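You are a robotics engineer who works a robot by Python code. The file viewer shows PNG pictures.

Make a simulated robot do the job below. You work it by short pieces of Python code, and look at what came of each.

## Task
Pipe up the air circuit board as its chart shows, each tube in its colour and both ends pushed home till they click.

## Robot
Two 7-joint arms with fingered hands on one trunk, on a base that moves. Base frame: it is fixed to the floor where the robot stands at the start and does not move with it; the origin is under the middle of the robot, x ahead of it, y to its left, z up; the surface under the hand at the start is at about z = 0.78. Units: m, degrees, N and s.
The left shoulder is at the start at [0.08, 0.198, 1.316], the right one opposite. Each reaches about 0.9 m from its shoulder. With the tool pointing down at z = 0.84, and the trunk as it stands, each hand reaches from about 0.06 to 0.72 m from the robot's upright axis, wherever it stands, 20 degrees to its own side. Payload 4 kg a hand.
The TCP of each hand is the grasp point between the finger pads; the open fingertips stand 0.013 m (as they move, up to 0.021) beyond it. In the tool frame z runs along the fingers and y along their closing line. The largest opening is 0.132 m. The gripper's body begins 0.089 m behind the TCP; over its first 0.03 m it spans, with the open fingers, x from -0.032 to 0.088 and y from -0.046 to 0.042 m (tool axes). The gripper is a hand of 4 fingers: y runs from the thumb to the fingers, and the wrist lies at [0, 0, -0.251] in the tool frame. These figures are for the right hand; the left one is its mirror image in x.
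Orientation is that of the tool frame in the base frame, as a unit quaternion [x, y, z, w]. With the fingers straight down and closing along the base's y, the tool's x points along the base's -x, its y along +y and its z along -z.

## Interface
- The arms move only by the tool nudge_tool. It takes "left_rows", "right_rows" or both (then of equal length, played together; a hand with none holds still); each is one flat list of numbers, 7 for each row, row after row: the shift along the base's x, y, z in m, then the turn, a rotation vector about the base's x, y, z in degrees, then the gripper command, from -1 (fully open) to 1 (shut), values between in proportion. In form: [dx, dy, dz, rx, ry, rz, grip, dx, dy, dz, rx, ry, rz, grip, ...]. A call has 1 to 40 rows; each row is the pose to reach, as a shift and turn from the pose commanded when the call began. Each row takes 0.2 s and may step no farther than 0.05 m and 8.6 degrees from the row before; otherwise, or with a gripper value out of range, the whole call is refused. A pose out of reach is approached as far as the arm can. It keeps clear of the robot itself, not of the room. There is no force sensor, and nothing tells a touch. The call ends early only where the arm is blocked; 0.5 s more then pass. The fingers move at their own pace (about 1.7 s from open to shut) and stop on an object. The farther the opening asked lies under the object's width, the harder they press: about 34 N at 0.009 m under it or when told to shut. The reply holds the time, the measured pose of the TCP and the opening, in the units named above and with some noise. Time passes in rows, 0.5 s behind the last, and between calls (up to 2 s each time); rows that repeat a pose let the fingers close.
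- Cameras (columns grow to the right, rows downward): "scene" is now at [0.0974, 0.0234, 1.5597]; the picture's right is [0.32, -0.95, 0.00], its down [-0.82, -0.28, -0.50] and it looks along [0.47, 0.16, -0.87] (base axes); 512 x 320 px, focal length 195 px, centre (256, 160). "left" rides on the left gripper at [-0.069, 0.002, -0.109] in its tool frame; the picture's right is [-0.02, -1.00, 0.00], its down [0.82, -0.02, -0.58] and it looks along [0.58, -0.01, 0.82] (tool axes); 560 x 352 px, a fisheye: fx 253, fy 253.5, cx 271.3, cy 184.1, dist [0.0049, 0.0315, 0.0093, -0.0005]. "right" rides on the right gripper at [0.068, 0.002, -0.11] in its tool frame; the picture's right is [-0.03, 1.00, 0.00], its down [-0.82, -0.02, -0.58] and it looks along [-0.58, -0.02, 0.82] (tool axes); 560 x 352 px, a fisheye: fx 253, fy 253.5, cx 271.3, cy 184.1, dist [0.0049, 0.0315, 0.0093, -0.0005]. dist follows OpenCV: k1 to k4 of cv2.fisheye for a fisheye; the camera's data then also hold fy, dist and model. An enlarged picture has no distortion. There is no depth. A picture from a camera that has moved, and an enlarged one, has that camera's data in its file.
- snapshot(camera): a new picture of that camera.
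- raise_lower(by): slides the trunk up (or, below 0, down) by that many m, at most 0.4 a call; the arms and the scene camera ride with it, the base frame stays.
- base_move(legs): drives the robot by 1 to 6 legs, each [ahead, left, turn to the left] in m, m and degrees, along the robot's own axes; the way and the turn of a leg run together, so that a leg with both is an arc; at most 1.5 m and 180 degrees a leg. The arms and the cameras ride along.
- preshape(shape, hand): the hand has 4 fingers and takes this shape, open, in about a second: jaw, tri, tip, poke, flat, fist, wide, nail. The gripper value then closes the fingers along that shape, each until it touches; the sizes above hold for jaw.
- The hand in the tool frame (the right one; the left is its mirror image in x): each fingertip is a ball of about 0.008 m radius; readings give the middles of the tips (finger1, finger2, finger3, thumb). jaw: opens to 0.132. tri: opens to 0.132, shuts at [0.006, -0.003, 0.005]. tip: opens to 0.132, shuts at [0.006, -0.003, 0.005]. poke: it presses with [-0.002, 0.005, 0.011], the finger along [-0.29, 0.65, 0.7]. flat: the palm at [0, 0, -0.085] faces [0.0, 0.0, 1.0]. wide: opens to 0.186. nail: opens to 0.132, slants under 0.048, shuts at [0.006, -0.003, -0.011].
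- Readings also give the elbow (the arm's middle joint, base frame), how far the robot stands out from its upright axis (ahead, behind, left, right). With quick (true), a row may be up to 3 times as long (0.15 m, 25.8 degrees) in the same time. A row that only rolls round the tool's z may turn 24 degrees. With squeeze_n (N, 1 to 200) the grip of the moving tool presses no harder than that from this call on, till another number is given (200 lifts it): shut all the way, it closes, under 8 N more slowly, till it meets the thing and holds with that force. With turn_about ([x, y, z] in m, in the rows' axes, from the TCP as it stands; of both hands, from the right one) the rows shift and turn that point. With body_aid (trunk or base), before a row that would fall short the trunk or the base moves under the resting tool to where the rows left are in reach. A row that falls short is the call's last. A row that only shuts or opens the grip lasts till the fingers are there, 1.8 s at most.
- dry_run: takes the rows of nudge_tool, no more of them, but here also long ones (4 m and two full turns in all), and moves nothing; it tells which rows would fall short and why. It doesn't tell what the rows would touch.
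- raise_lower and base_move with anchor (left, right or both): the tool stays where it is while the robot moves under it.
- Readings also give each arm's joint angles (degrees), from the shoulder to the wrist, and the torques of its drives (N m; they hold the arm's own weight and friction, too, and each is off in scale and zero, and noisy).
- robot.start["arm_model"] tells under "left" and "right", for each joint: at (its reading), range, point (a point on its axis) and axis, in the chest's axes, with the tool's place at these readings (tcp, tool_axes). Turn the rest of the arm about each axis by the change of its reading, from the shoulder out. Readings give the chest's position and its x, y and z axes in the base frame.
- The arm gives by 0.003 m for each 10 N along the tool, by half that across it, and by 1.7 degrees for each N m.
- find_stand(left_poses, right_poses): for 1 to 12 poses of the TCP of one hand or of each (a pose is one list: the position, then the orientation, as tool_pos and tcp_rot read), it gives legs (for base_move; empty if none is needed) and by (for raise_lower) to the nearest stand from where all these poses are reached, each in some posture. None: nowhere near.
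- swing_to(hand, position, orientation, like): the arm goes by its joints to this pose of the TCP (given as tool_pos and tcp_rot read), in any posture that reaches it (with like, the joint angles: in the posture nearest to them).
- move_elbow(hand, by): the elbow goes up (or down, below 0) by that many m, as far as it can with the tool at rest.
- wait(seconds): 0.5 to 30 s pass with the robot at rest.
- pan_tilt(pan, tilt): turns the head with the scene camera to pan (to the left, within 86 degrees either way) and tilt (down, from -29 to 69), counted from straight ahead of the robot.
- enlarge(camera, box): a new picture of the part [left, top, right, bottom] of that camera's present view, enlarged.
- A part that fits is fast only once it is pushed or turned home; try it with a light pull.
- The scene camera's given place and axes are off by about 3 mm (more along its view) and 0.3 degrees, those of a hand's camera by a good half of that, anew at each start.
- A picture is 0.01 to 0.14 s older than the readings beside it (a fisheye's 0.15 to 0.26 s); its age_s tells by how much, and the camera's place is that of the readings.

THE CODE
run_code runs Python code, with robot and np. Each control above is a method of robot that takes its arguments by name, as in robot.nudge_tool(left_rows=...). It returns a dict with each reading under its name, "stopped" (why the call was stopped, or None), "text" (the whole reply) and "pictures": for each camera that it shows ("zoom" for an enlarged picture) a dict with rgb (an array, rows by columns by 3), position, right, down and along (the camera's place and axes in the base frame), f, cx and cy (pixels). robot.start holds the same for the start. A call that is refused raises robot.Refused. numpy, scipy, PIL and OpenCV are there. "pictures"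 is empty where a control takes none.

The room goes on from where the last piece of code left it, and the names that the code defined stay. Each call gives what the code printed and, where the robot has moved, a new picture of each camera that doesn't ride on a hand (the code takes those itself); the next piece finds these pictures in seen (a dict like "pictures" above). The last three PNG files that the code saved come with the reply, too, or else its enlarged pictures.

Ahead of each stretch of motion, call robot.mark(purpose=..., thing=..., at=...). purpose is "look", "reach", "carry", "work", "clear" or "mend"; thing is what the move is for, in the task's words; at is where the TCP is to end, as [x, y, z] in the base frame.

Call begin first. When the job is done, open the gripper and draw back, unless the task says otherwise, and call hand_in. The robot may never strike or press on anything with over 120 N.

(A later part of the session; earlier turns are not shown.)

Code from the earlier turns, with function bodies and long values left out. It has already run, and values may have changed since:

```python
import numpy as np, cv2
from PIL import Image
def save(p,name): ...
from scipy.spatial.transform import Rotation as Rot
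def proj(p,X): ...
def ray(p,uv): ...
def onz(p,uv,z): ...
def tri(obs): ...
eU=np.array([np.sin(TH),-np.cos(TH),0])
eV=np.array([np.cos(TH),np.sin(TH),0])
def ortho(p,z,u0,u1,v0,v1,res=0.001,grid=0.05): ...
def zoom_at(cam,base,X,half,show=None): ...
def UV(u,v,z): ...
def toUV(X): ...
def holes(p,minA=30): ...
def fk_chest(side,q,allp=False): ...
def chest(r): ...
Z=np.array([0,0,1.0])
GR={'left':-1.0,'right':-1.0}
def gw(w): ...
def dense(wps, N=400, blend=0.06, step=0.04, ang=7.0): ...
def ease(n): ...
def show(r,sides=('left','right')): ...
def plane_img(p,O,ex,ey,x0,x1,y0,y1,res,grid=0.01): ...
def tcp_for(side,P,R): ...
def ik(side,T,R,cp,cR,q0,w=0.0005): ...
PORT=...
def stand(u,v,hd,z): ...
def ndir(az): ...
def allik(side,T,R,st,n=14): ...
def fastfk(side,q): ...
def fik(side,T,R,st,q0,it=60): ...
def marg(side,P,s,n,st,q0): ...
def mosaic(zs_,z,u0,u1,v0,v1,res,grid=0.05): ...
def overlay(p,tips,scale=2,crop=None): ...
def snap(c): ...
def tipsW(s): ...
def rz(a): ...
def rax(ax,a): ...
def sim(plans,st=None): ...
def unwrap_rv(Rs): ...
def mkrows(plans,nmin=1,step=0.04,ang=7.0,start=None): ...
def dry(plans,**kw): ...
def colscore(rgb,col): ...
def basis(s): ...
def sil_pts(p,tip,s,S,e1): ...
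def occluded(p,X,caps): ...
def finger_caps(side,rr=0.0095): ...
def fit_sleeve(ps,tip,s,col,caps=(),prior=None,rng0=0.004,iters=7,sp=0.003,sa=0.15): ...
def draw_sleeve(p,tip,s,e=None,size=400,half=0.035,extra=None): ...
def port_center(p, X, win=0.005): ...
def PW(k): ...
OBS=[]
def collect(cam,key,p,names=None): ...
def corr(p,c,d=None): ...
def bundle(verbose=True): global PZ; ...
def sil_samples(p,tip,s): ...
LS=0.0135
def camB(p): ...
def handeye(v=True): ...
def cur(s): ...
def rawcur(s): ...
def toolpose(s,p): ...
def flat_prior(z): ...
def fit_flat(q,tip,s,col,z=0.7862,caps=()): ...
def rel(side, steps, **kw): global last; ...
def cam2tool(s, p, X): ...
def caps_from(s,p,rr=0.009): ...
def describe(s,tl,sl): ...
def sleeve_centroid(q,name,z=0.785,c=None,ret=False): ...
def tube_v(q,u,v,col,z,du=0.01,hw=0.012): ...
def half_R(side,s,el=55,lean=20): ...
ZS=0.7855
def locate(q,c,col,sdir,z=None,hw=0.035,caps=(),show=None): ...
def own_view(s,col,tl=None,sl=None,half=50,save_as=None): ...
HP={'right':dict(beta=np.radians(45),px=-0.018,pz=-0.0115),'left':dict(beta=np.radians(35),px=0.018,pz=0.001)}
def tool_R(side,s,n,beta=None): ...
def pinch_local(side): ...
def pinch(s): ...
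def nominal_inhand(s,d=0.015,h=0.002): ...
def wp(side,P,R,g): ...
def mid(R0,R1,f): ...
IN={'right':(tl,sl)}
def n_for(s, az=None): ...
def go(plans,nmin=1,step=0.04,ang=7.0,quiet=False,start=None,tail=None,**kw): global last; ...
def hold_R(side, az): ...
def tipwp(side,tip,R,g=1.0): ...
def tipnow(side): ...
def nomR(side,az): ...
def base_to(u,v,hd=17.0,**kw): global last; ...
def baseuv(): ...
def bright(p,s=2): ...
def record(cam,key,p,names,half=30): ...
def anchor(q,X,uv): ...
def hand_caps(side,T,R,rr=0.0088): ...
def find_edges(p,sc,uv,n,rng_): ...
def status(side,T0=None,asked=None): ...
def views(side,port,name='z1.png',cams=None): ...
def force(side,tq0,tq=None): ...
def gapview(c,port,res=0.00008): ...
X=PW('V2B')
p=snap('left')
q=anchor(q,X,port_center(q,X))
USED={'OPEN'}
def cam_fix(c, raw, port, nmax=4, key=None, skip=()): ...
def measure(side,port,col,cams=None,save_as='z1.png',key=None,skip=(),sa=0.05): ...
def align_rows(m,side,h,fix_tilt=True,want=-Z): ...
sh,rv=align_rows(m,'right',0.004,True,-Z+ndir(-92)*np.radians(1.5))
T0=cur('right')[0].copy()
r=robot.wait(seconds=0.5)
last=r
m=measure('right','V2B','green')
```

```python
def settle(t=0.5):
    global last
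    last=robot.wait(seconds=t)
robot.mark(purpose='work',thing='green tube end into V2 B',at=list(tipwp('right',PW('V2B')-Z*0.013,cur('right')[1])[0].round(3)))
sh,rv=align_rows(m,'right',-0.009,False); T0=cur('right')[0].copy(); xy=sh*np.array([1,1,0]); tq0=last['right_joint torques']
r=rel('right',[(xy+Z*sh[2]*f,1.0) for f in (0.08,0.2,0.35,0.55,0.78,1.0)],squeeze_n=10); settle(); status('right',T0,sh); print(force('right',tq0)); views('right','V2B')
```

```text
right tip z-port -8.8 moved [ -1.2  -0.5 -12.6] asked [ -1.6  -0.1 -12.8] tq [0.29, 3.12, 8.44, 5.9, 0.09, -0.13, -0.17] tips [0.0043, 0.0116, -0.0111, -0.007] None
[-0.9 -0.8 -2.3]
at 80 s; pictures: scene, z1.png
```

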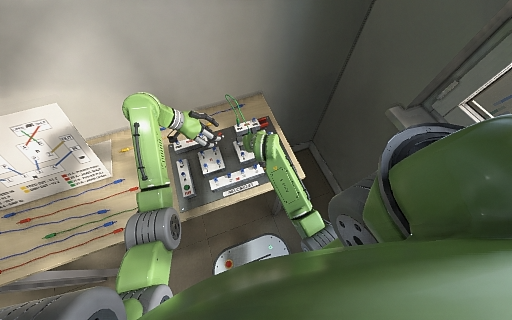

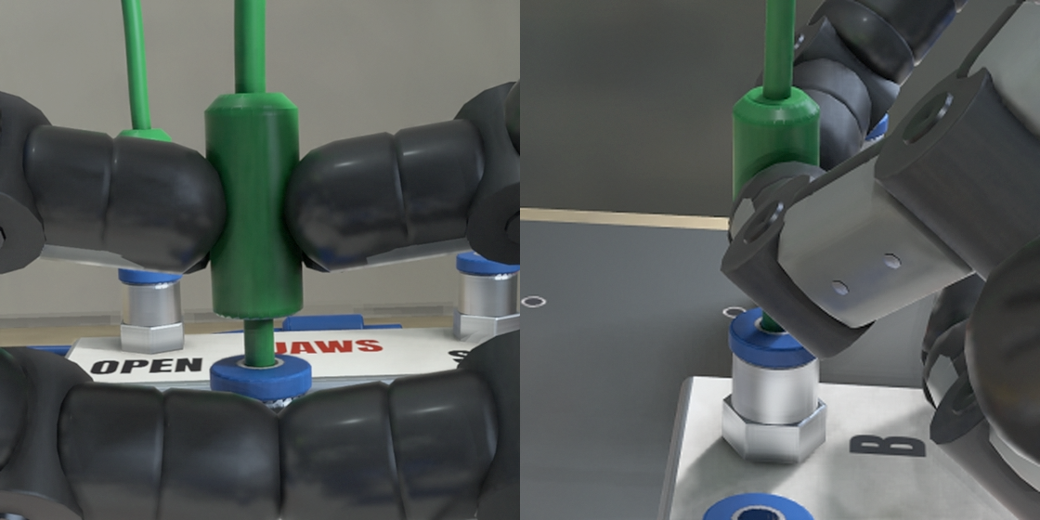

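```python
T0=cur('right')[0].copy(); sh=-Z*0.015
r=rel('right',[(sh*f,1.0) for f in (0.2,0.4,0.6,0.8,1.0)]); settle(); status('right',T0,sh); print(force('right',tq0)); views('right','V2B')
```

```text
right tip z-port -15.6 moved [ 0.6  1.1 -6.9] asked [  0.   0. -15.] tq [0.52, -1.94, 1.75, -0.11, 0.14, 1.18, -0.3] tips [0.0039, 0.012, -0.0117, -0.0077] None
[  0.    2.7 -15.9]
at 81 s; pictures: scene, z1.png
```

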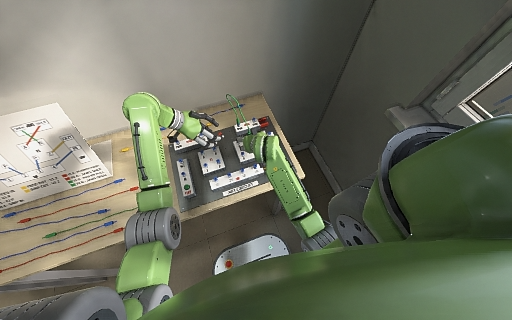

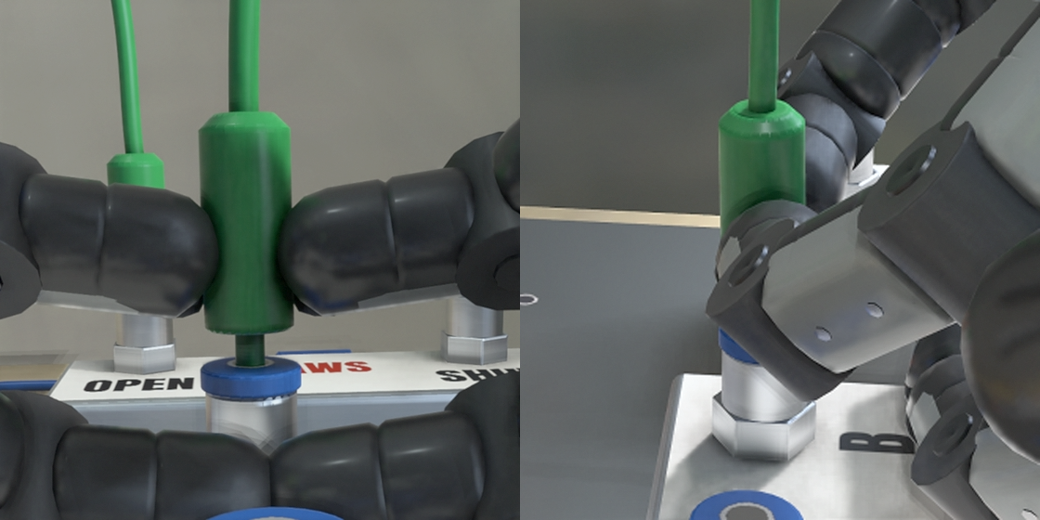

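```python
robot.mark(purpose='mend',thing='green tube end in V2 B',at=list((cur('right')[0]+Z*0.009).round(3)))
T0=cur('right')[0].copy(); up=Z*0.0168-ndir(-92)*0.0028
r=rel('right',[(Z*0.004,1.0),(Z*0.008,1.0),(Z*0.008,gw(0.019)),(up*0.75,gw(0.019)),(up,gw(0.019)),(up,1.0)],squeeze_n=22); settle(); status('right',T0,up); print(force('right',tq0)); views('right','V2B')
```

```text
right tip z-port -9.3 moved [-1.   2.8  6.4] asked [ 0.1  2.8 16.8] tq [1.14, 4.59, 10.6, 7.67, -0.26, -0.71, -0.23] tips [0.0039, 0.01, -0.0116, -0.0056] None
[ 0.6 -1.2  1.7]
at 85 s; pictures: scene, z1.png
```

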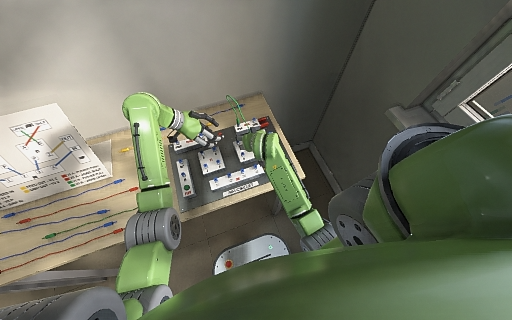

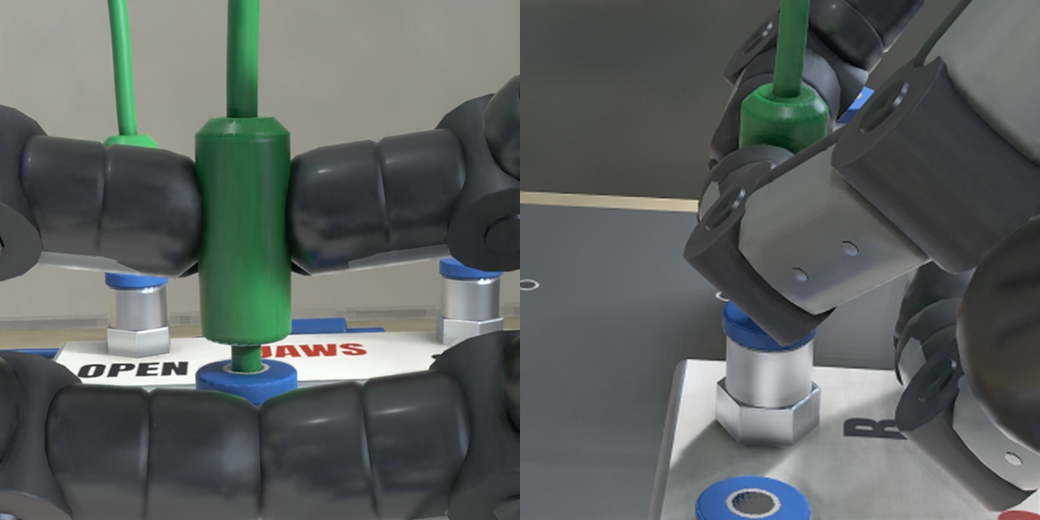

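```python
robot.mark(purpose='work',thing='green tube end into V2 B',at=list((cur('right')[0]-Z*0.005).round(3)))
T0=cur('right')[0].copy(); sh=-Z*0.012-ndir(-92)*0.0008
r=rel('right',[(sh*f,1.0) for f in (0.25,0.5,0.75,1.0)]); settle(); status('right',T0,sh); print(force('right',tq0)); views('right','V2B')
```

```text
right tip z-port -10.8 moved [-0.7  1.9 -1.6] asked [  0.    0.8 -12. ] tq [0.56, -1.8, 3.15, 1.57, 0.05, 1.25, -0.27] tips [0.0039, 0.0101, -0.0112, -0.0056] None
[  0.3  -2.3 -11.2]
at 87 s; pictures: scene, z1.png
```

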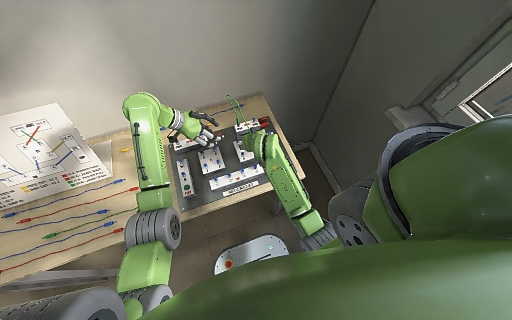

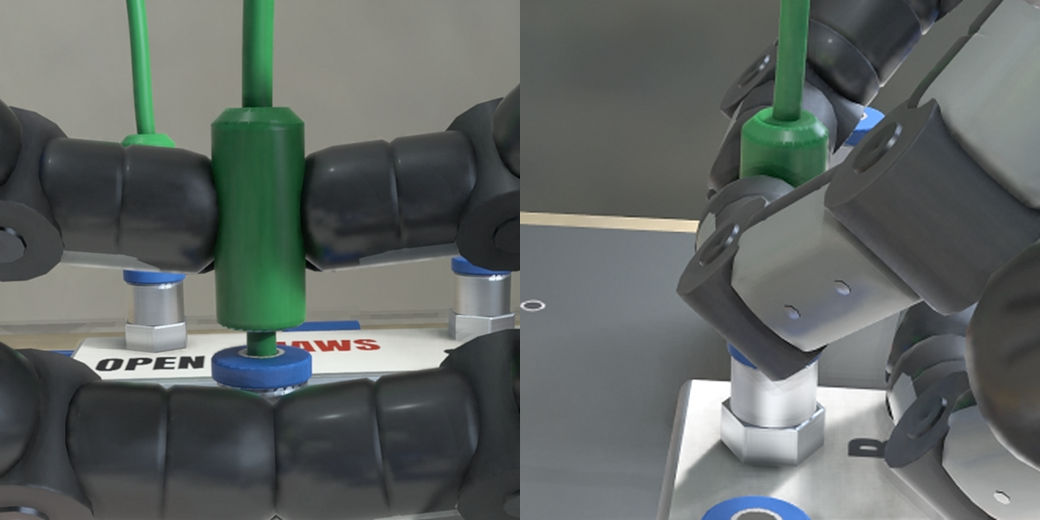

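```python
T0=cur('right')[0].copy(); sh=-Z*0.005
r=rel('right',[(sh*f,1.0) for f in (0.5,1.0)]); settle(); status('right',T0,sh); print(force('right',tq0)); views('right','V2B')
```

```text
right tip z-port -15.2 moved [ 0.9  0.9 -4.4] asked [ 0.  0. -5.] tq [0.24, -2.95, 1.41, -0.61, 0.39, 1.89, -0.25] tips [0.0039, 0.0101, -0.0112, -0.0056] None
[ -0.9  -0.2 -16. ]
at 88 s; pictures: scene, z1.png
```

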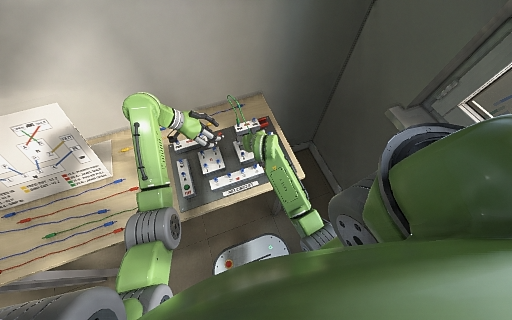

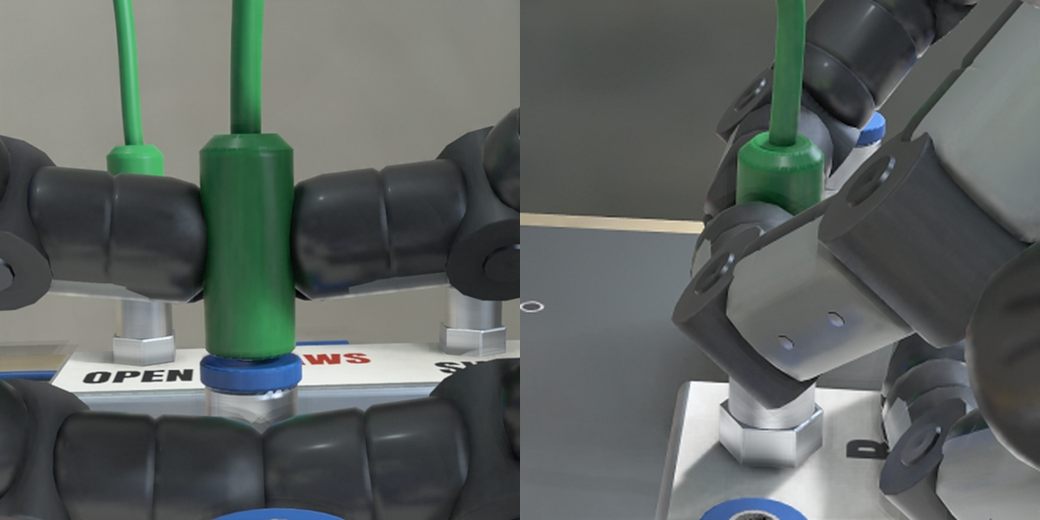

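```python
T0=cur('right')[0].copy(); sh=Z*0.0155
r=rel('right',[(sh*f,1.0) for f in (0.35,0.7,0.9,1.0)]); settle(); status('right',T0,sh); print(force('right',tq0)); views('right','V2B')
Image.fromarray(np.hstack([gapview('right','V2B'),gapview('right','OPEN'),gapview('left','OPEN')])).save('z2.png')
```

```text
right tip z-port -12.6 moved [-0.3 -2.1  2.7] asked [ 0.   0.  15.5] tq [1.33, 6.41, 11.92, 9.41, -0.52, -1.21, -0.18] tips [0.0039, 0.0103, -0.0116, -0.0056] None
[ 1.2 -1.2  5.1]
at 90 s; pictures: scene, z1.png, z2.png
```

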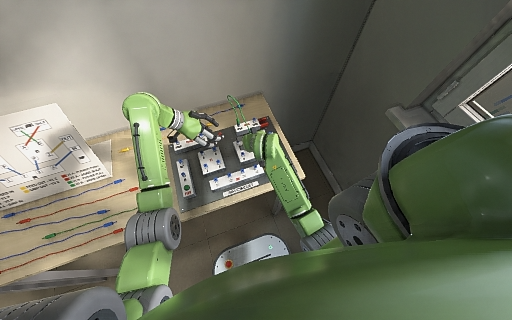

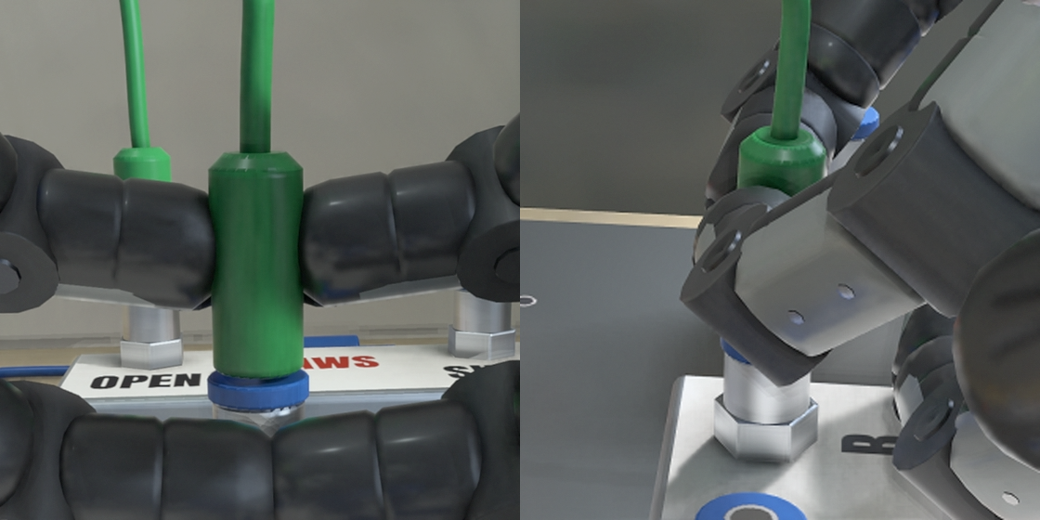

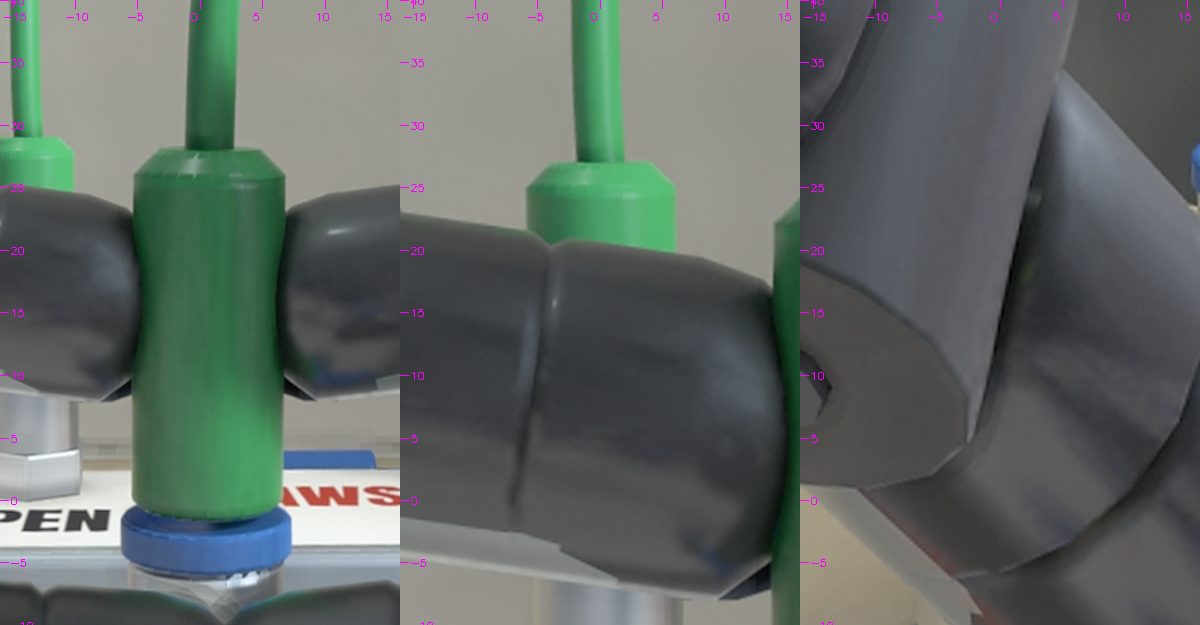

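```python
USED.add('V2B')
HP['right']=dict(beta=np.radians(40),px=-0.018,pz=-0.0115)
Rpick=tool_R('right',ndir(-2),Z)
robot.mark(purpose='clear',thing='green tube end in V2 B',at=list(tcp_for('right',UV(0.47,0.46,0.88),Rpick).round(3)))
T,R=cur('right')
planF={'right':[(T+Z*0.028+ndir(-92)*0.02,R,gw(0.026)),(T+Z*0.05+ndir(-100)*0.06,mid(R,Rpick,0.12),gw(0.026)),wp('right',UV(0.49,0.45,0.90),mid(R,Rpick,0.55),gw(0.024)),wp('right',UV(0.47,0.46,0.88),Rpick,gw(0.022))],
       'left':[wp('left',UV(0.25,0.50,0.91),nomR('left',190),gw(0.036)),wp('left',UV(0.11,0.47,0.91),nomR('left',195),gw(0.034))]}
g0=GR['right']; GR['right']=gw(0.026); ok=dry(planF,step=0.03,ang=7.5); sim(planF); GR['right']=g0
```

```text
19 rows: every row is in reach
right 20 [15, 19, 24, 30, 37, 35, 28, 23, 19, 15, 10, 7, 6, 5, 4, 2, 0, 0, 0, 0] [-37.   2.  73.  16.  61. 164. -49.]
left 20 [36, 34, 31, 29, 27, 25, 24, 22, 21, 19, 18, 16, 14, 12, 10, 8, 6, 4, 3, 3] [  32.  -17.   75.   55.  114. -161. -105.]
at 90 s; pictures: scene
```

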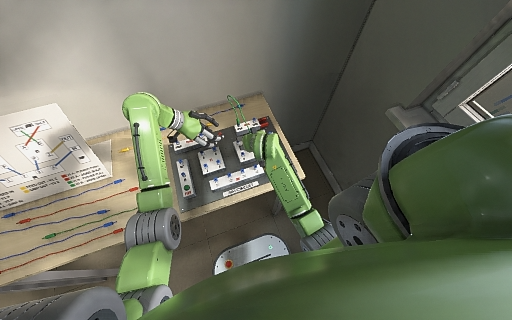

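```python
Rride=tool_R('right',ndir(12),Z,np.radians(52))
planF={'right':[(T+Z*0.028+ndir(-92)*0.02,R,gw(0.026)),(T+Z*0.045+ndir(-100)*0.055,mid(R,Rride,0.15),gw(0.026)),wp('right',UV(0.49,0.465,0.89),mid(R,Rride,0.6),gw(0.024)),wp('right',UV(0.47,0.48,0.87),Rride,gw(0.022))],
       'left':[wp('left',UV(0.26,0.50,0.91),nomR('left',195),gw(0.036)),wp('left',UV(0.15,0.48,0.895),nomR('left',205),gw(0.034))]}
GR['right']=gw(0.026); ok=dry(planF,step=0.03,ang=7.5); sim(planF); GR['right']=1.0
if ok:
    r=rel('right',[(-Z*0.004,1.0),(-Z*0.004,gw(0.022))])
    r=go(planF,step=0.03,ang=7.5)
    S=snap('scene'); z=zoom_at('scene',S,UV(0.53,0.57,0.89),50,'z1.png')
    pL=snap('left'); z=zoom_at('left',pL,UV(0.53,0.57,0.89),50); Image.fromarray(z['rgb'][::-1,::-1].astype(np.uint8)).save('z2.png')
```

```text
20 rows: every row is in reach
right 21 [15, 18, 21, 25, 29, 33, 38, 34, 30, 26, 23, 21, 20, 19, 18, 17, 17, 17, 17, 17, 17] [-33.  -7.  67.  43.  82. 147. -52.]
left 21 [36, 34, 33, 31, 30, 28, 27, 26, 25, 24, 23, 23, 22, 22, 22, 21, 21, 21, 20, 20, 20] [  27.  -21.   65.   72.   98. -144. -106.]
t 96.2 stopped None base [0.1147, -0.3511, 16.6] chest z 1.2591
  right uv [0.49   0.4844 0.8743] w 0.0219 q [-33.1, -10.8, 80.1, 28.3, 89.7, 138.4, -41.9]
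  left uv [0.1557 0.4862 0.9119] w 0.0351 q [27.1, -22.3, 68.1, 69.5, 96.9, -142.6, -108.3]
at 96 s; pictures: scene, z1.png, z2.png
```

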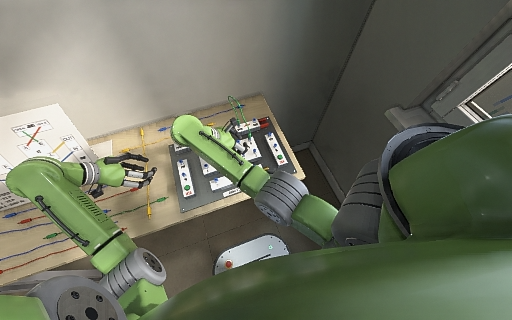

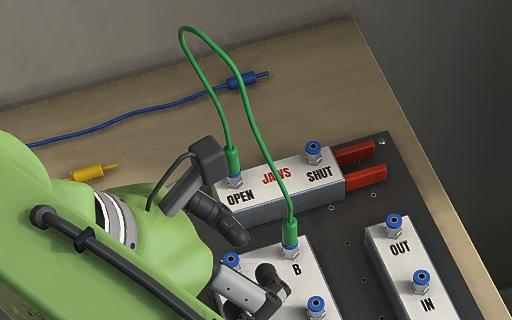

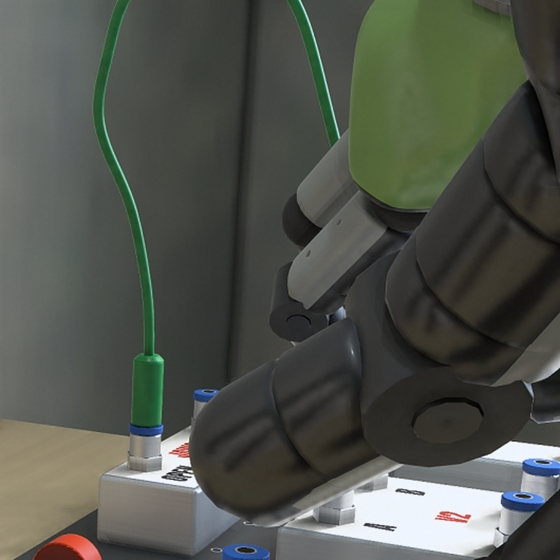

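```python
robot.mark(purpose='reach',thing='red tube, right end',at=list(UV(0.065,0.498,0.795).round(3)))
r=base_to(-0.06,0.0); print(baseuv())
pR=snap('right'); z=corr(zoom_at('right',pR,UV(0.052,0.498,ZS),45),'right')
tipP,sP=locate(z,(0.052,0.498),'red',eU,show='z1.png')
Image.fromarray(cv2.resize(pR['rgb'].astype(np.uint8),None,fx=1.5,fy=1.5)).save('z2.png')
```

```text
t 99.2 stopped None base [-0.0146, 0.045, 16.5] chest z 1.2604
  left uv [-0.2588  0.49    0.9118] w 0.0351 q [27.0, -22.3, 68.1, 69.5, 96.8, -142.6, -108.3]
  right uv [0.0745 0.4861 0.8732] w 0.0219 q [-33.0, -11.0, 80.2, 28.4, 89.7, 138.4, -42.0]
[-0.04730721  0.00043318]
sleeve tip [38.0846  2.2753  0.7855] az -53.8 [0] 0.0 area 185
at 99 s; pictures: scene, z1.png, z2.png
```

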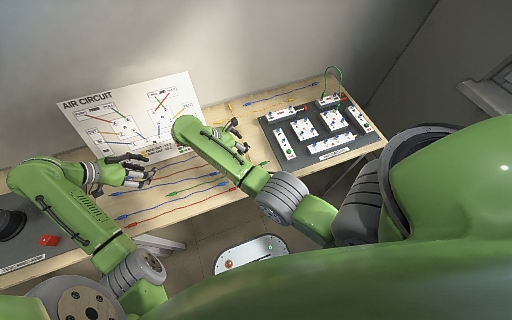

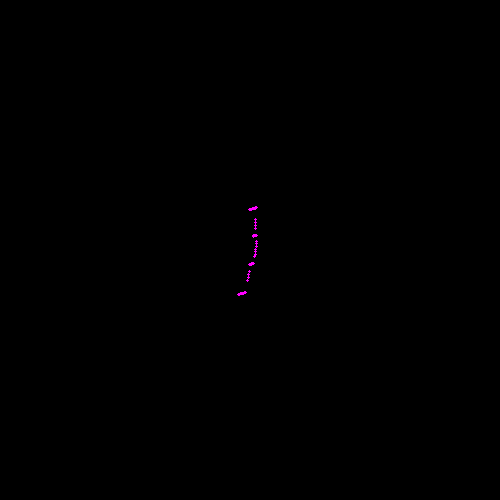

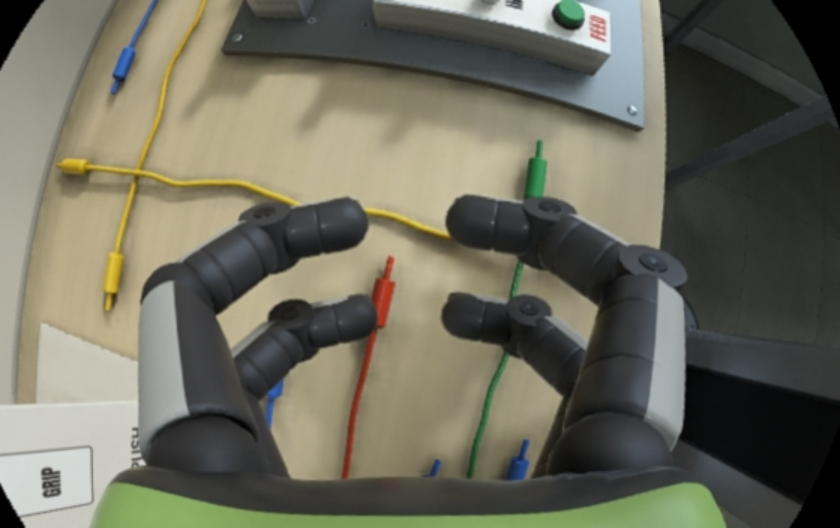

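```python
ZP=0.7876; DP=0.0195
def pick_pose(side,tip,s,dz=0.0):
    P=tip-s*(LS+DP); P=np.array([P[0],P[1],ZP+dz]); R=tool_R(side,s,Z); return tcp_for(side,P,R),R
def fit_table(side,tip,s,col,show='z1.png'):
    p=snap(side); T,R=toolpose(side,p); q=corr(zoom_at(side,p,tip-0.02*s,55),side); tip0=tip.copy(); s0_=s.copy()
    pri=lambda t,s: np.concatenate([np.repeat(np.array([((t-0.028*s)[2]-ZS)/0.0002,s[2]/0.004]),40),(t-tip0)/0.01,(s-s0_)/0.3])
    tip,s,info=fit_sleeve([q],tip,s,col,caps=hand_caps(side,T,R),rng0=0.0035,prior=pri)
    print('sleeve tip',toUV(tip).round(4),'az %.1f'%np.degrees(np.arctan2(s@eV,s@eU)),info['n'],round(info['med'],2),info['bias'],'cam-reading',(toUV(T-cur(side)[0])*1000).round(1))
    Image.fromarray(draw_sleeve(q,tip,s,info['obs'][0][3],520,0.04)).save(show)
    return tip,s,(T,R),info
ZS=0.785
tipP=UV(0.0795,0.497,ZS); sP=ndir(-2.5)
T1,R1=pick_pose('right',tipP,sP,0.022)
plan={'right':[(T1,R1,gw(0.022))]}
if dry(plan) and dry({'right':[(T1,R1,gw(0.022)),(T1-Z*0.024,R1,gw(0.022))]}):
    r=go(plan,step=0.025,ang=6); settle()
    tipP,sP,TR,info=fit_table('right',tipP,sP,'red')
```

```text
5 rows: every row is in reach
5 rows: every row is in reach
t 100.7 stopped None base [-0.0146, 0.0451, 16.5] chest z 1.2592
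  right uv [0.0644 0.4967 0.8173] w 0.0219 q [-35.1, 16.4, 49.7, 14.7, 82.9, 141.6, -23.9]
sleeve tip [0.079  0.4964 0.785 ] az -3.3 [55] 0.02 [-0.66] cam-reading [ 0.2 -1.6  1.3]
at 101 s; pictures: scene, z1.png
```

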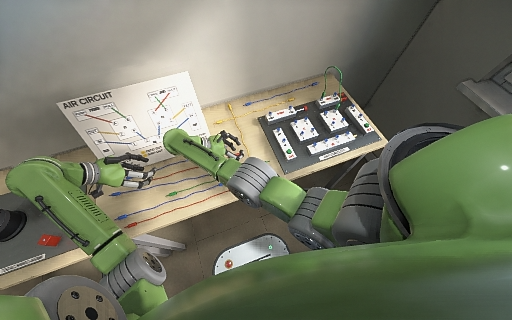

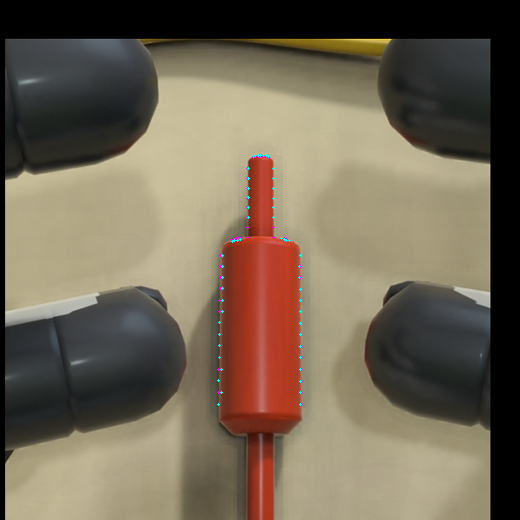

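```python
ZRAW={'right':0.7889}
def rawpinchz(side): T,R=rawcur(side); return (T+R.apply(pinch_local(side)))[2]
def table_down(side,tip,s,TR,w=0.021):
    T1,R1=pick_pose(side,tip,s); T,R=TR
    dzp=ZRAW[side]-0.0012-rawpinchz(side)   # height by the reading, the rest by the camera
    P0=T+R.apply(pinch_local(side)); P1=T1+R1.apply(pinch_local(side)); P1[2]=P0[2]+dzp; T1=tcp_for(side,P1,R1)
    sh=T1-T; rv=np.degrees((R1*R.inv()).as_rotvec()); xy=sh*np.array([1,1,0])
    rel(side,[(xy*a+Z*sh[2]*b,rv*a,gw(w)) for a,b in ((0.6,0.3),(1,0.62),(1,0.86),(1,1))])
    print('down: pinch raw z %.4f'%rawpinchz(side),'tips',[t[1] for t in last[side+'_fingertips']],last['stopped'])
    return rawpinchz(side)-(ZRAW[side]-0.0012)
def table_shut(side,lag,w=0.021):
    up=Z*max(0,lag-0.0004)
    rel(side,[(up,gw(w)),(up,1.0)],squeeze_n=5); print('shut: pinch raw z %.4f'%rawpinchz(side),'tips',[t[1] for t in last[side+'_fingertips']])
lag=table_down('right',tipP,sP,TR); print(lag)
```

```text
down: pinch raw z 0.7905 tips [0.018, 0.0194, -0.0193, -0.0181] None
0.0027546405422066433
at 102 s; pictures: scene
```

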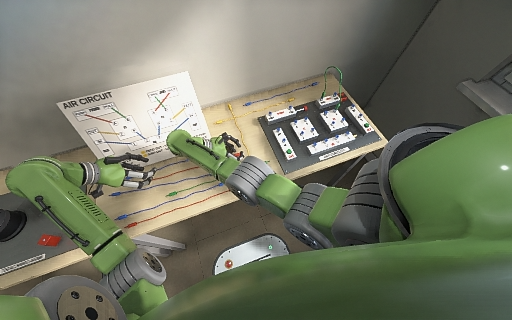

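```python
print(last['right_joint torques']); settle(); print('%.4f'%rawpinchz('right'),last['right_joint torques'],np.degrees(np.arcsin(-cur('right')[1].apply([0,0,1])[2])))
p=snap('right'); z=corr(zoom_at('right',p,pinch('right'),85),'right'); Image.fromarray(cv2.resize(np.clip((z['rgb']/255.)**0.7*255,0,255).astype(np.uint8),None,fx=1.6,fy=1.6,interpolation=cv2.INTER_CUBIC)).save('z1.png')
pL=snap('left'); z=zoom_at('left',pL,pinch('right'),30); Image.fromarray(np.clip((z['rgb'][::-1,::-1]/255.)**0.7*255,0,255).astype(np.uint8)).save('z2.png')
```

```text
[0.47, 14.4, 11.56, 5.58, -0.56, -0.44, -0.16]
0.7903 [0.59, 13.85, 12.0, 5.21, -0.28, -0.11, -0.21] 40.39592339581485
at 103 s; pictures: scene, z1.png, z2.png
```

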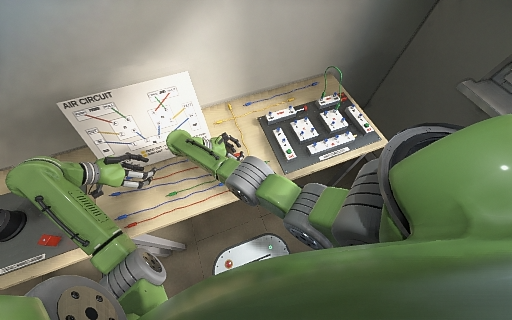

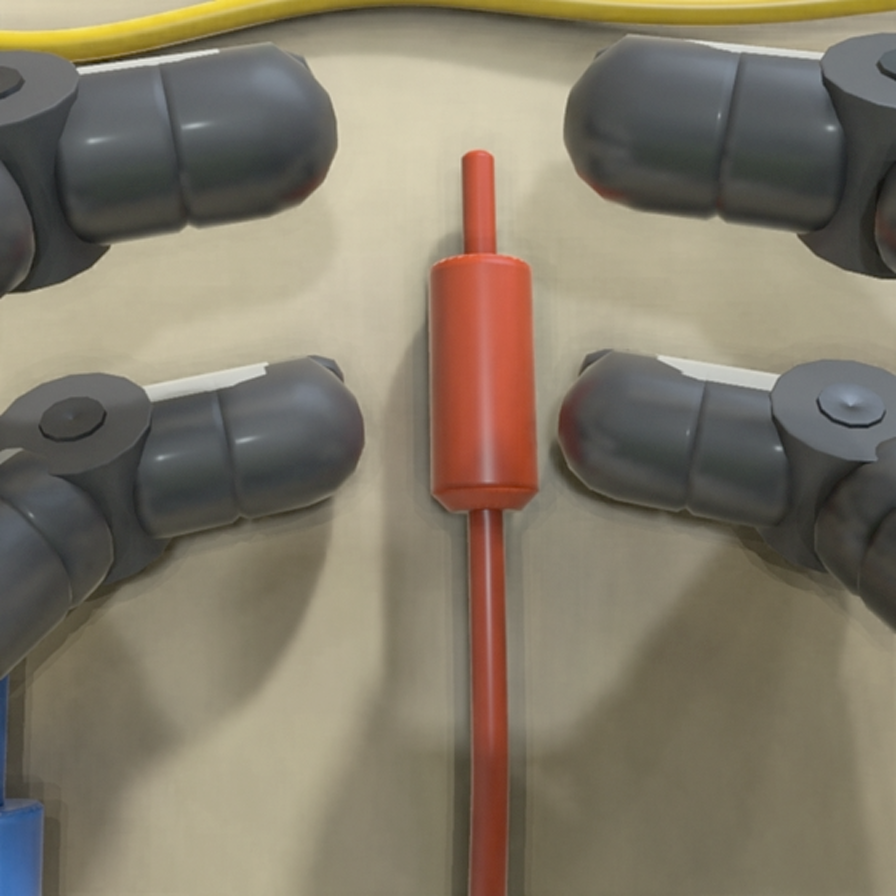

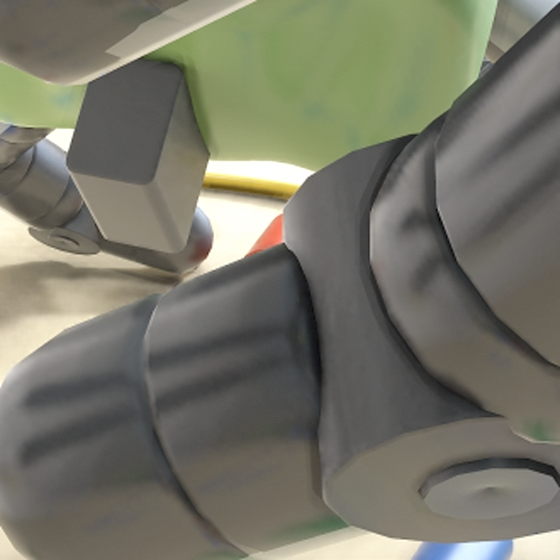

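```python
T0,R=cur('right'); sh=R.apply([0,0.0022,0])*np.array([1,1,0])-Z*0.0015
r=rel('right',[(sh,gw(0.021)),(sh,gw(0.021))]); print('%.4f'%rawpinchz('right'),(toUV(cur('right')[0]-T0)*1000).round(1),last['right_joint torques'],[t[1] for t in last['right_fingertips']])
```

```text
0.7890 [-0.1 -1.5 -1.4] [0.23, 12.58, 9.52, 4.26, 0.52, 0.02, -0.14] [0.018, 0.0181, -0.0174, -0.0176]
at 103 s; pictures: scene
```

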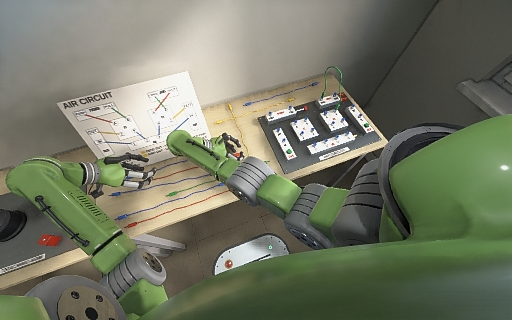

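```python
table_shut('right',0.0024)
robot.mark(purpose='carry',thing='red tube',at=list((cur('right')[0]+Z*0.02).round(3)))
r=rel('right',[(Z*0.004,1.0),(Z*0.012,1.0),(Z*0.02,1.0)]); print(r['right_fingertips'])
IN['right']=own_view('right','red',*nominal_inhand('right',DP,0.003)[:2],half=60,save_as='z1.png')[:2]
```

```text
shut: pinch raw z 0.7886 tips [0.0053, 0.0127, -0.0122, -0.0067]
[[0.0179, 0.0052, -0.0113], [-0.0183, 0.0127, -0.0113], [-0.0179, -0.0122, -0.0118], [0.0177, -0.0067, -0.011]]
right d=18.7 below=4.5 y=-0.3 pitch=0.5 yaw=-0.0 [28] 0.19 [-0.09]
at 106 s; pictures: scene, z1.png
```

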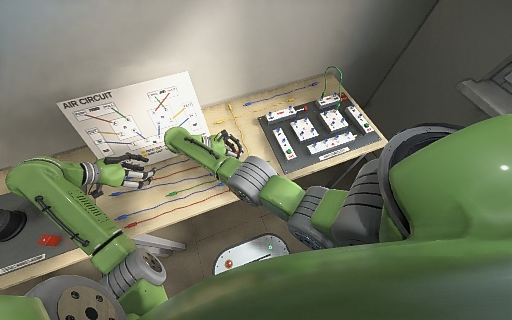

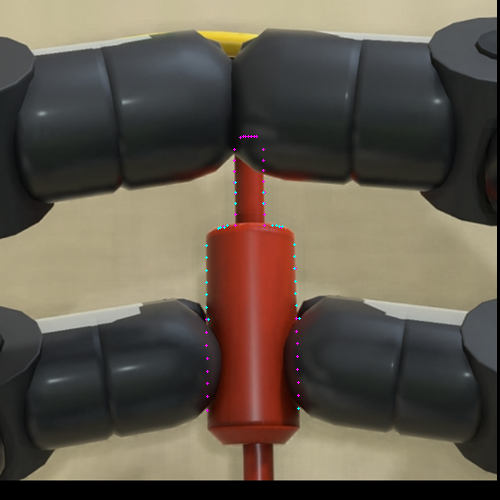

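```python
def lift_plan(side,top,az,lean_dir):
    T,R=cur(side); P0=pinch(side); Ri=nomR(side,az); Rh=half_R(side,lean_dir,el=45,lean=12)
    Pm=P0+(top-P0)*np.array([0.4,0.4,0.3])
    return {side:[wp(side,Pm,Rh,1.0),wp(side,top,Ri,1.0)]}
plan=lift_plan('right',UV(0.15,0.515,1.035),-80,eU)
if dry(plan,step=0.025,ang=6.5):
    sim(plan); robot.mark(purpose='carry',thing='red tube',at=list(plan['right'][-1][0].round(3)))
    r=go(plan,step=0.025,ang=6.5); settle()
    IN['right']=own_view('right','red',*IN['right'],half=60)[:2]
    pL=snap('left'); S=snap('scene'); z=zoom_at('scene',S,UV(0.0,0.51,0.85),60,'z1.png'); zSs=z
    Image.fromarray(cv2.resize(pL['rgb'].astype(np.uint8),None,fx=2,fy=2)).save('z2.png')
```

```text
23 rows: every row is in reach
right 21 [20, 21, 22, 24, 26, 27, 27, 27, 26, 25, 24, 24, 24, 24, 25, 25, 26, 25, 24, 24, 24] [  4. -15.  48. 113. 140. 135.  30.]
t 111.2 stopped None base [-0.0146, 0.0451, 16.5] chest z 1.2629
  right uv [0.1526 0.5087 1.0163] w 0.0025 q [4.2, -27.8, 65.3, 102.0, 146.4, 125.5, 35.5]
right d=18.7 below=4.6 y=-0.3 pitch=5.5 yaw=-0.8 [30] 0.1 [-0.11]
at 112 s; pictures: scene, z1.png, z2.png
```

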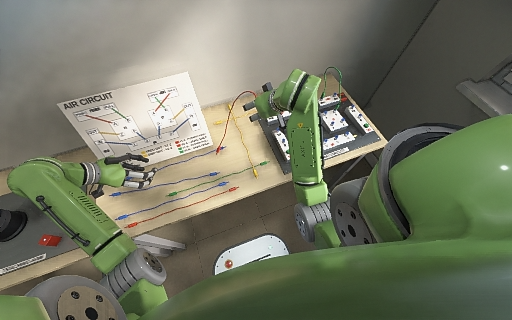

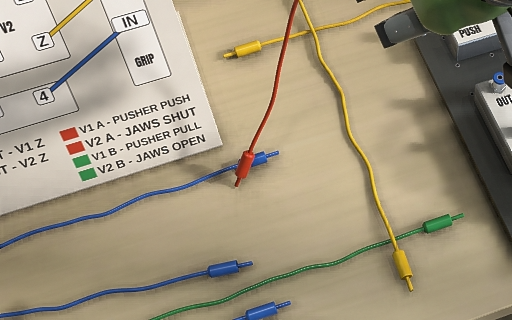

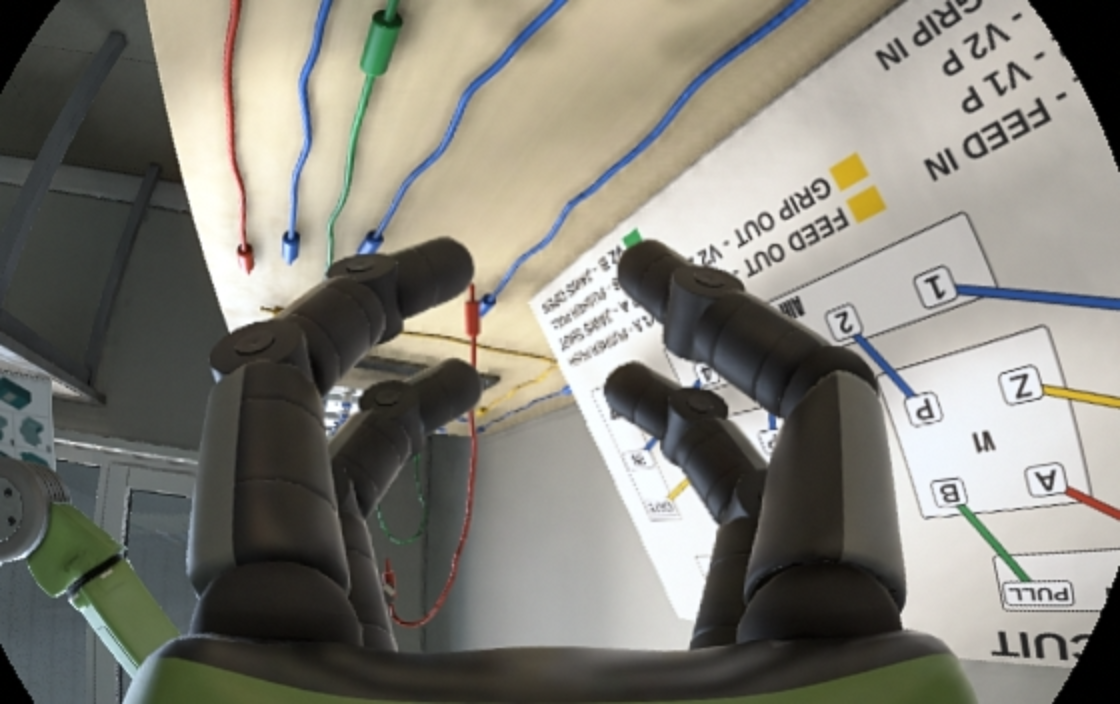

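```python
def find_free(col,a_tip,a_rear,b_tip,b_rear,qa,qb,ca='scene',cb='left',show='z1.png'):
    X,res=tri([(corr(qa,ca),a_tip),(corr(qb,cb),b_tip)]); X2,_=tri([(corr(qa,ca),a_rear),(corr(qb,cb),b_rear)]); s=(X-X2)/np.linalg.norm(X-X2)
    qs=[]
    for c in (ca,cb):
        p=snap(c); dist=np.linalg.norm(X-p['position']); qs.append(corr(zoom_at(c,p,X-0.02*s,42 if c=='scene' else float(np.clip(253*0.034/dist,28,70))),c))
    tip,s,info=fit_sleeve(qs,X,s,col,rng0=0.003,sp=0.01,sa=0.2); print('free end',toUV(tip).round(4),toUV(s).round(3),info['n'],round(info['med'],2),'tri res',res.round(4))
    if show: Image.fromarray(np.hstack([draw_sleeve(q,tip,s,ob[3],400) for q,ob in zip(qs,info['obs'])])).save(show)
    return tip,s
def hover_free(side,tip,s,az=None,beta=None,w=0.03):
    n=n_for(s,az); R1=tool_R(side,s,n); P=tip-s*(LS+DL); back=-R1.apply([0,0,1])*0.012+n*0.022; T,R=cur(side)
    print('tool dir',toUV(R1.apply([0,0,1])).round(2),'n',toUV(n).round(2))
    return {side:[wp(side,P+back+n*0.05,mid(R,R1,0.8),gw(w+0.004)),wp(side,P+back,R1,gw(w))]},n
def fit_free(side,tip,s,col,resting=True,show='z1.png'):
    p=snap(side); T,R=toolpose(side,p); q=corr(zoom_at(side,p,tip-0.02*s,60),side); t0,s0_=tip.copy(),s.copy()
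    pri=lambda t,s: np.repeat(np.concatenate([[(t[2]-0.7810)/0.001 if resting else 0],(s-s0_)/0.06,(t-t0)/0.004]),10)
    tip,s,info=fit_sleeve([q],tip,s,col,caps=hand_caps(side,T,R),rng0=0.0035,prior=pri)
    print('free end',toUV(tip).round(4),toUV(s).round(3),'moved',(toUV(tip-t0)*1000).round(1),info['n'],round(info['med'],2),info['bias'],'cam-reading',(toUV(T-cur(side)[0])*1000).round(1))
    Image.fromarray(draw_sleeve(q,tip,s,info['obs'][0][3],520,0.04)).save(show)
    return tip,s,(T,R)
DL=0.0165
tipL,sL=find_free('red',(236,186),(250,151),(236,142),(237,166.5),zSs,pL,show='z2.png')
plan,nL=hover_free('left',tipL,sL)
if dry(plan,step=0.03,ang=6):
    robot.mark(purpose='reach',thing='red tube, free end',at=list(tcp_for('left',tipL-sL*0.03,plan['left'][-1][1]).round(3)))
    r=go(plan,step=0.03,ang=6); settle()
    tipL,sL,TR=fit_free('left',tipL,sL,'red')
```

```text
free end [-0.0254  0.5374  0.78  ] [-0.557 -0.256 -0.79 ] [53, 59] 0.28 tri res [0.0009 0.0009]
tool dir [ 0.  0. -1.] n [-0.72 -0.33  0.61]
11 rows: every row is in reach
t 114.5 stopped None base [-0.0146, 0.0451, 16.5] chest z 1.2612
  left uv [-0.009   0.5441  0.8344] w 0.0278 q [-25.0, 14.5, 46.9, 42.1, 47.2, -130.1, -81.2]
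free end [-0.027   0.5381  0.7811] [-0.594 -0.302 -0.745] moved [-1.7  0.7  1. ] [53] 0.18 [-0.51] cam-reading [0.2 2.  0.3]
at 115 s; pictures: scene, z2.png, z1.png
```

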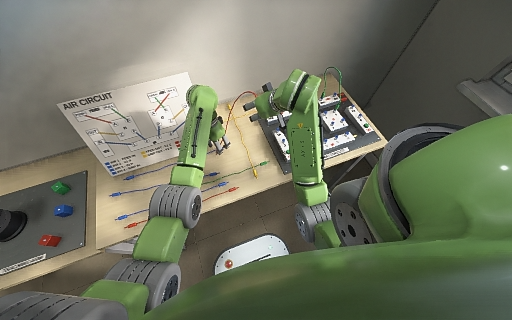

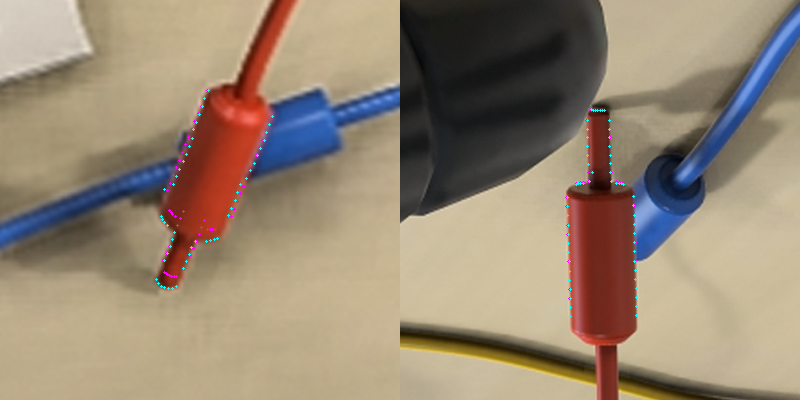

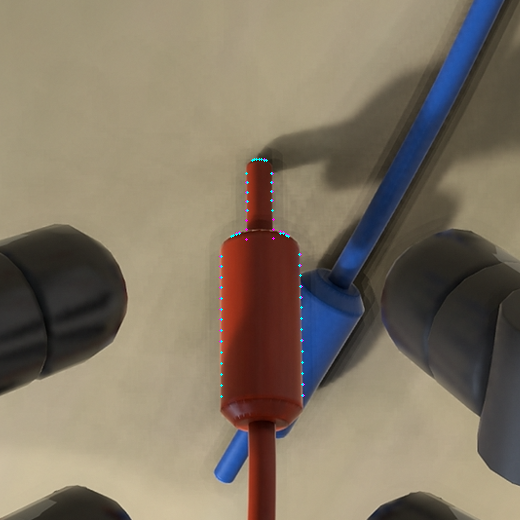

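```python
def take_free(side,tip,s,n,TR,col,sq=12):
    P=tip-s*(LS+DL); R1=tool_R(side,s,n)
    r=go({side:[wp(side,P,R1,gw(0.024))]},nmin=4,start={side:TR},tail={side:1.0},squeeze_n=sq,quiet=True); print('tips',[t[1] for t in r[side+'_fingertips']])
    IN[side]=own_view(side,col,*nominal_inhand(side,DL,0)[:2],half=60,save_as='z1.png')[:2]
s_=sL+UV(-0.557,-0.256,-0.79); s_/=np.linalg.norm(s_)
take_free('left',tipL,s_,nL,TR,'red')
```

```text
tips [0.0111, 0.0049, -0.0054, -0.0114]
left d=16.6 below=3.9 y=0.0 pitch=5.9 yaw=0.2 [35] 0.18 [-0.57]
at 118 s; pictures: scene, z1.png
```

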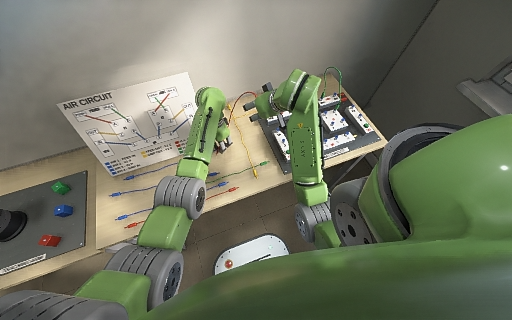

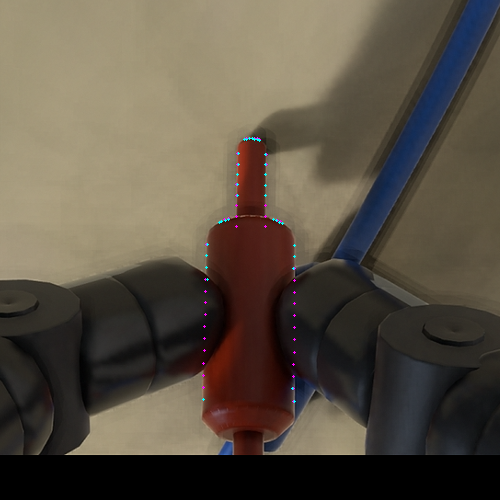

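```python
UB=0.355
def shiftB(X,ub=None,vb=0.0): b=baseuv(); return X-eU*((UB if ub is None else ub)-b[0])-eV*(vb-b[1])
T,R=cur('left')
planC={'left':[(T+Z*0.025,R,1.0),tipwp('left',shiftB(UV(0.43,0.46,0.885)),nomR('left',200))],'right':[tipwp('right',shiftB(UV(0.60,0.455,0.915)),nomR('right',-92))]}
dry(planC,step=0.025,ang=6); sim(planC)
for az in (-80,-88,-95):
    pl_={'right':planC['right']+[tipwp('right',shiftB(PW('SHUT')+Z*0.05),nomR('right',az)),tipwp('right',shiftB(PW('SHUT')-Z*0.025),nomR('right',az))]}
    dry(pl_); sim(pl_)
```

```text
10 rows: every row is in reach
left 9 [37, 34, 33, 34, 35, 38, 41, 44, 44] [ -20.  -15.   49.   91.   68. -120.  -87.]
right 9 [20, 21, 21, 20, 19, 17, 16, 14, 14] [  8. -33.  37. 125. 150. 109.  49.]
11 rows: right hand would fall short: row 10, 11 (row 10: joint 5 at its end (1 is at the shoulder); short by 0.02 m and 0.0 degrees; another posture of the arm reaches the last pose; with body_aid the robot looks for a place from which the rows are in reach)
right 11 [20, 19, 17, 14, 11, 9, 6, 2, -1, -1, -1] [  8.  -1.  17.  94. 164.  86.  45.]
11 rows: every row is in reach
right 11 [20, 19, 17, 14, 13, 12, 11, 8, 5, 3, 2] [  5.  -4.  22.  92. 162.  83.  57.]
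11 rows: every row is in reach
right 11 [20, 19, 17, 15, 15, 16, 16, 15, 12, 10, 9] [  1.  -5.  23.  92. 155.  82.  68.]
at 118 s; pictures: scene
```

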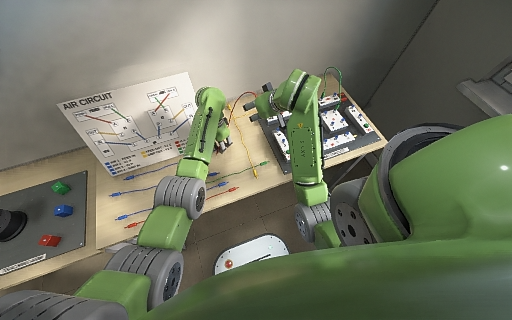

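```python
robot.mark(purpose='carry',thing='red tube to V2 A and JAWS SHUT',at=list(tipwp('left',PW('V2A'),nomR('left',200))[0].round(3)))
r=go(planC,step=0.025,ang=6)
IN['left']=own_view('left','red',*IN['left'],half=60,save_as='z1.png')[:2]
r=base_to(UB,0.0); print(baseuv(),toUV(tipnow('left')).round(3),toUV(tipnow('right')).round(3))
S=snap('scene'); z=zoom_at('scene',S,UV(0.53,0.52,0.92),70,'z2.png')
```

```text
t 120.2 stopped None base [-0.0146, 0.0451, 16.5] chest z 1.2555
  left uv [0.0361 0.4623 0.9296] w 0.0028 q [-20.5, -21.9, 62.6, 81.9, 65.7, -115.9, -89.7]
  right uv [0.1976 0.4484 0.9297] w 0.0025 q [8.5, -39.7, 47.9, 119.1, 152.0, 106.3, 49.0]
left d=17.9 below=7.3 y=-0.0 pitch=8.0 yaw=0.8 [38] 0.12 [-0.06]
t 127.5 stopped None base [0.1087, -0.3323, 16.0] chest z 1.2557
  left uv [0.4435 0.46   0.9308] w 0.0026 q [-20.5, -21.8, 62.6, 81.8, 65.7, -115.9, -89.7]
  right uv [0.6028 0.4425 0.9281] w 0.0025 q [8.3, -39.7, 47.6, 119.3, 151.7, 106.1, 49.8]
[ 0.34961897 -0.00235756] [0.437 0.456 0.884] [0.604 0.45  0.914]
at 127 s; pictures: scene, z1.png, z2.png
```

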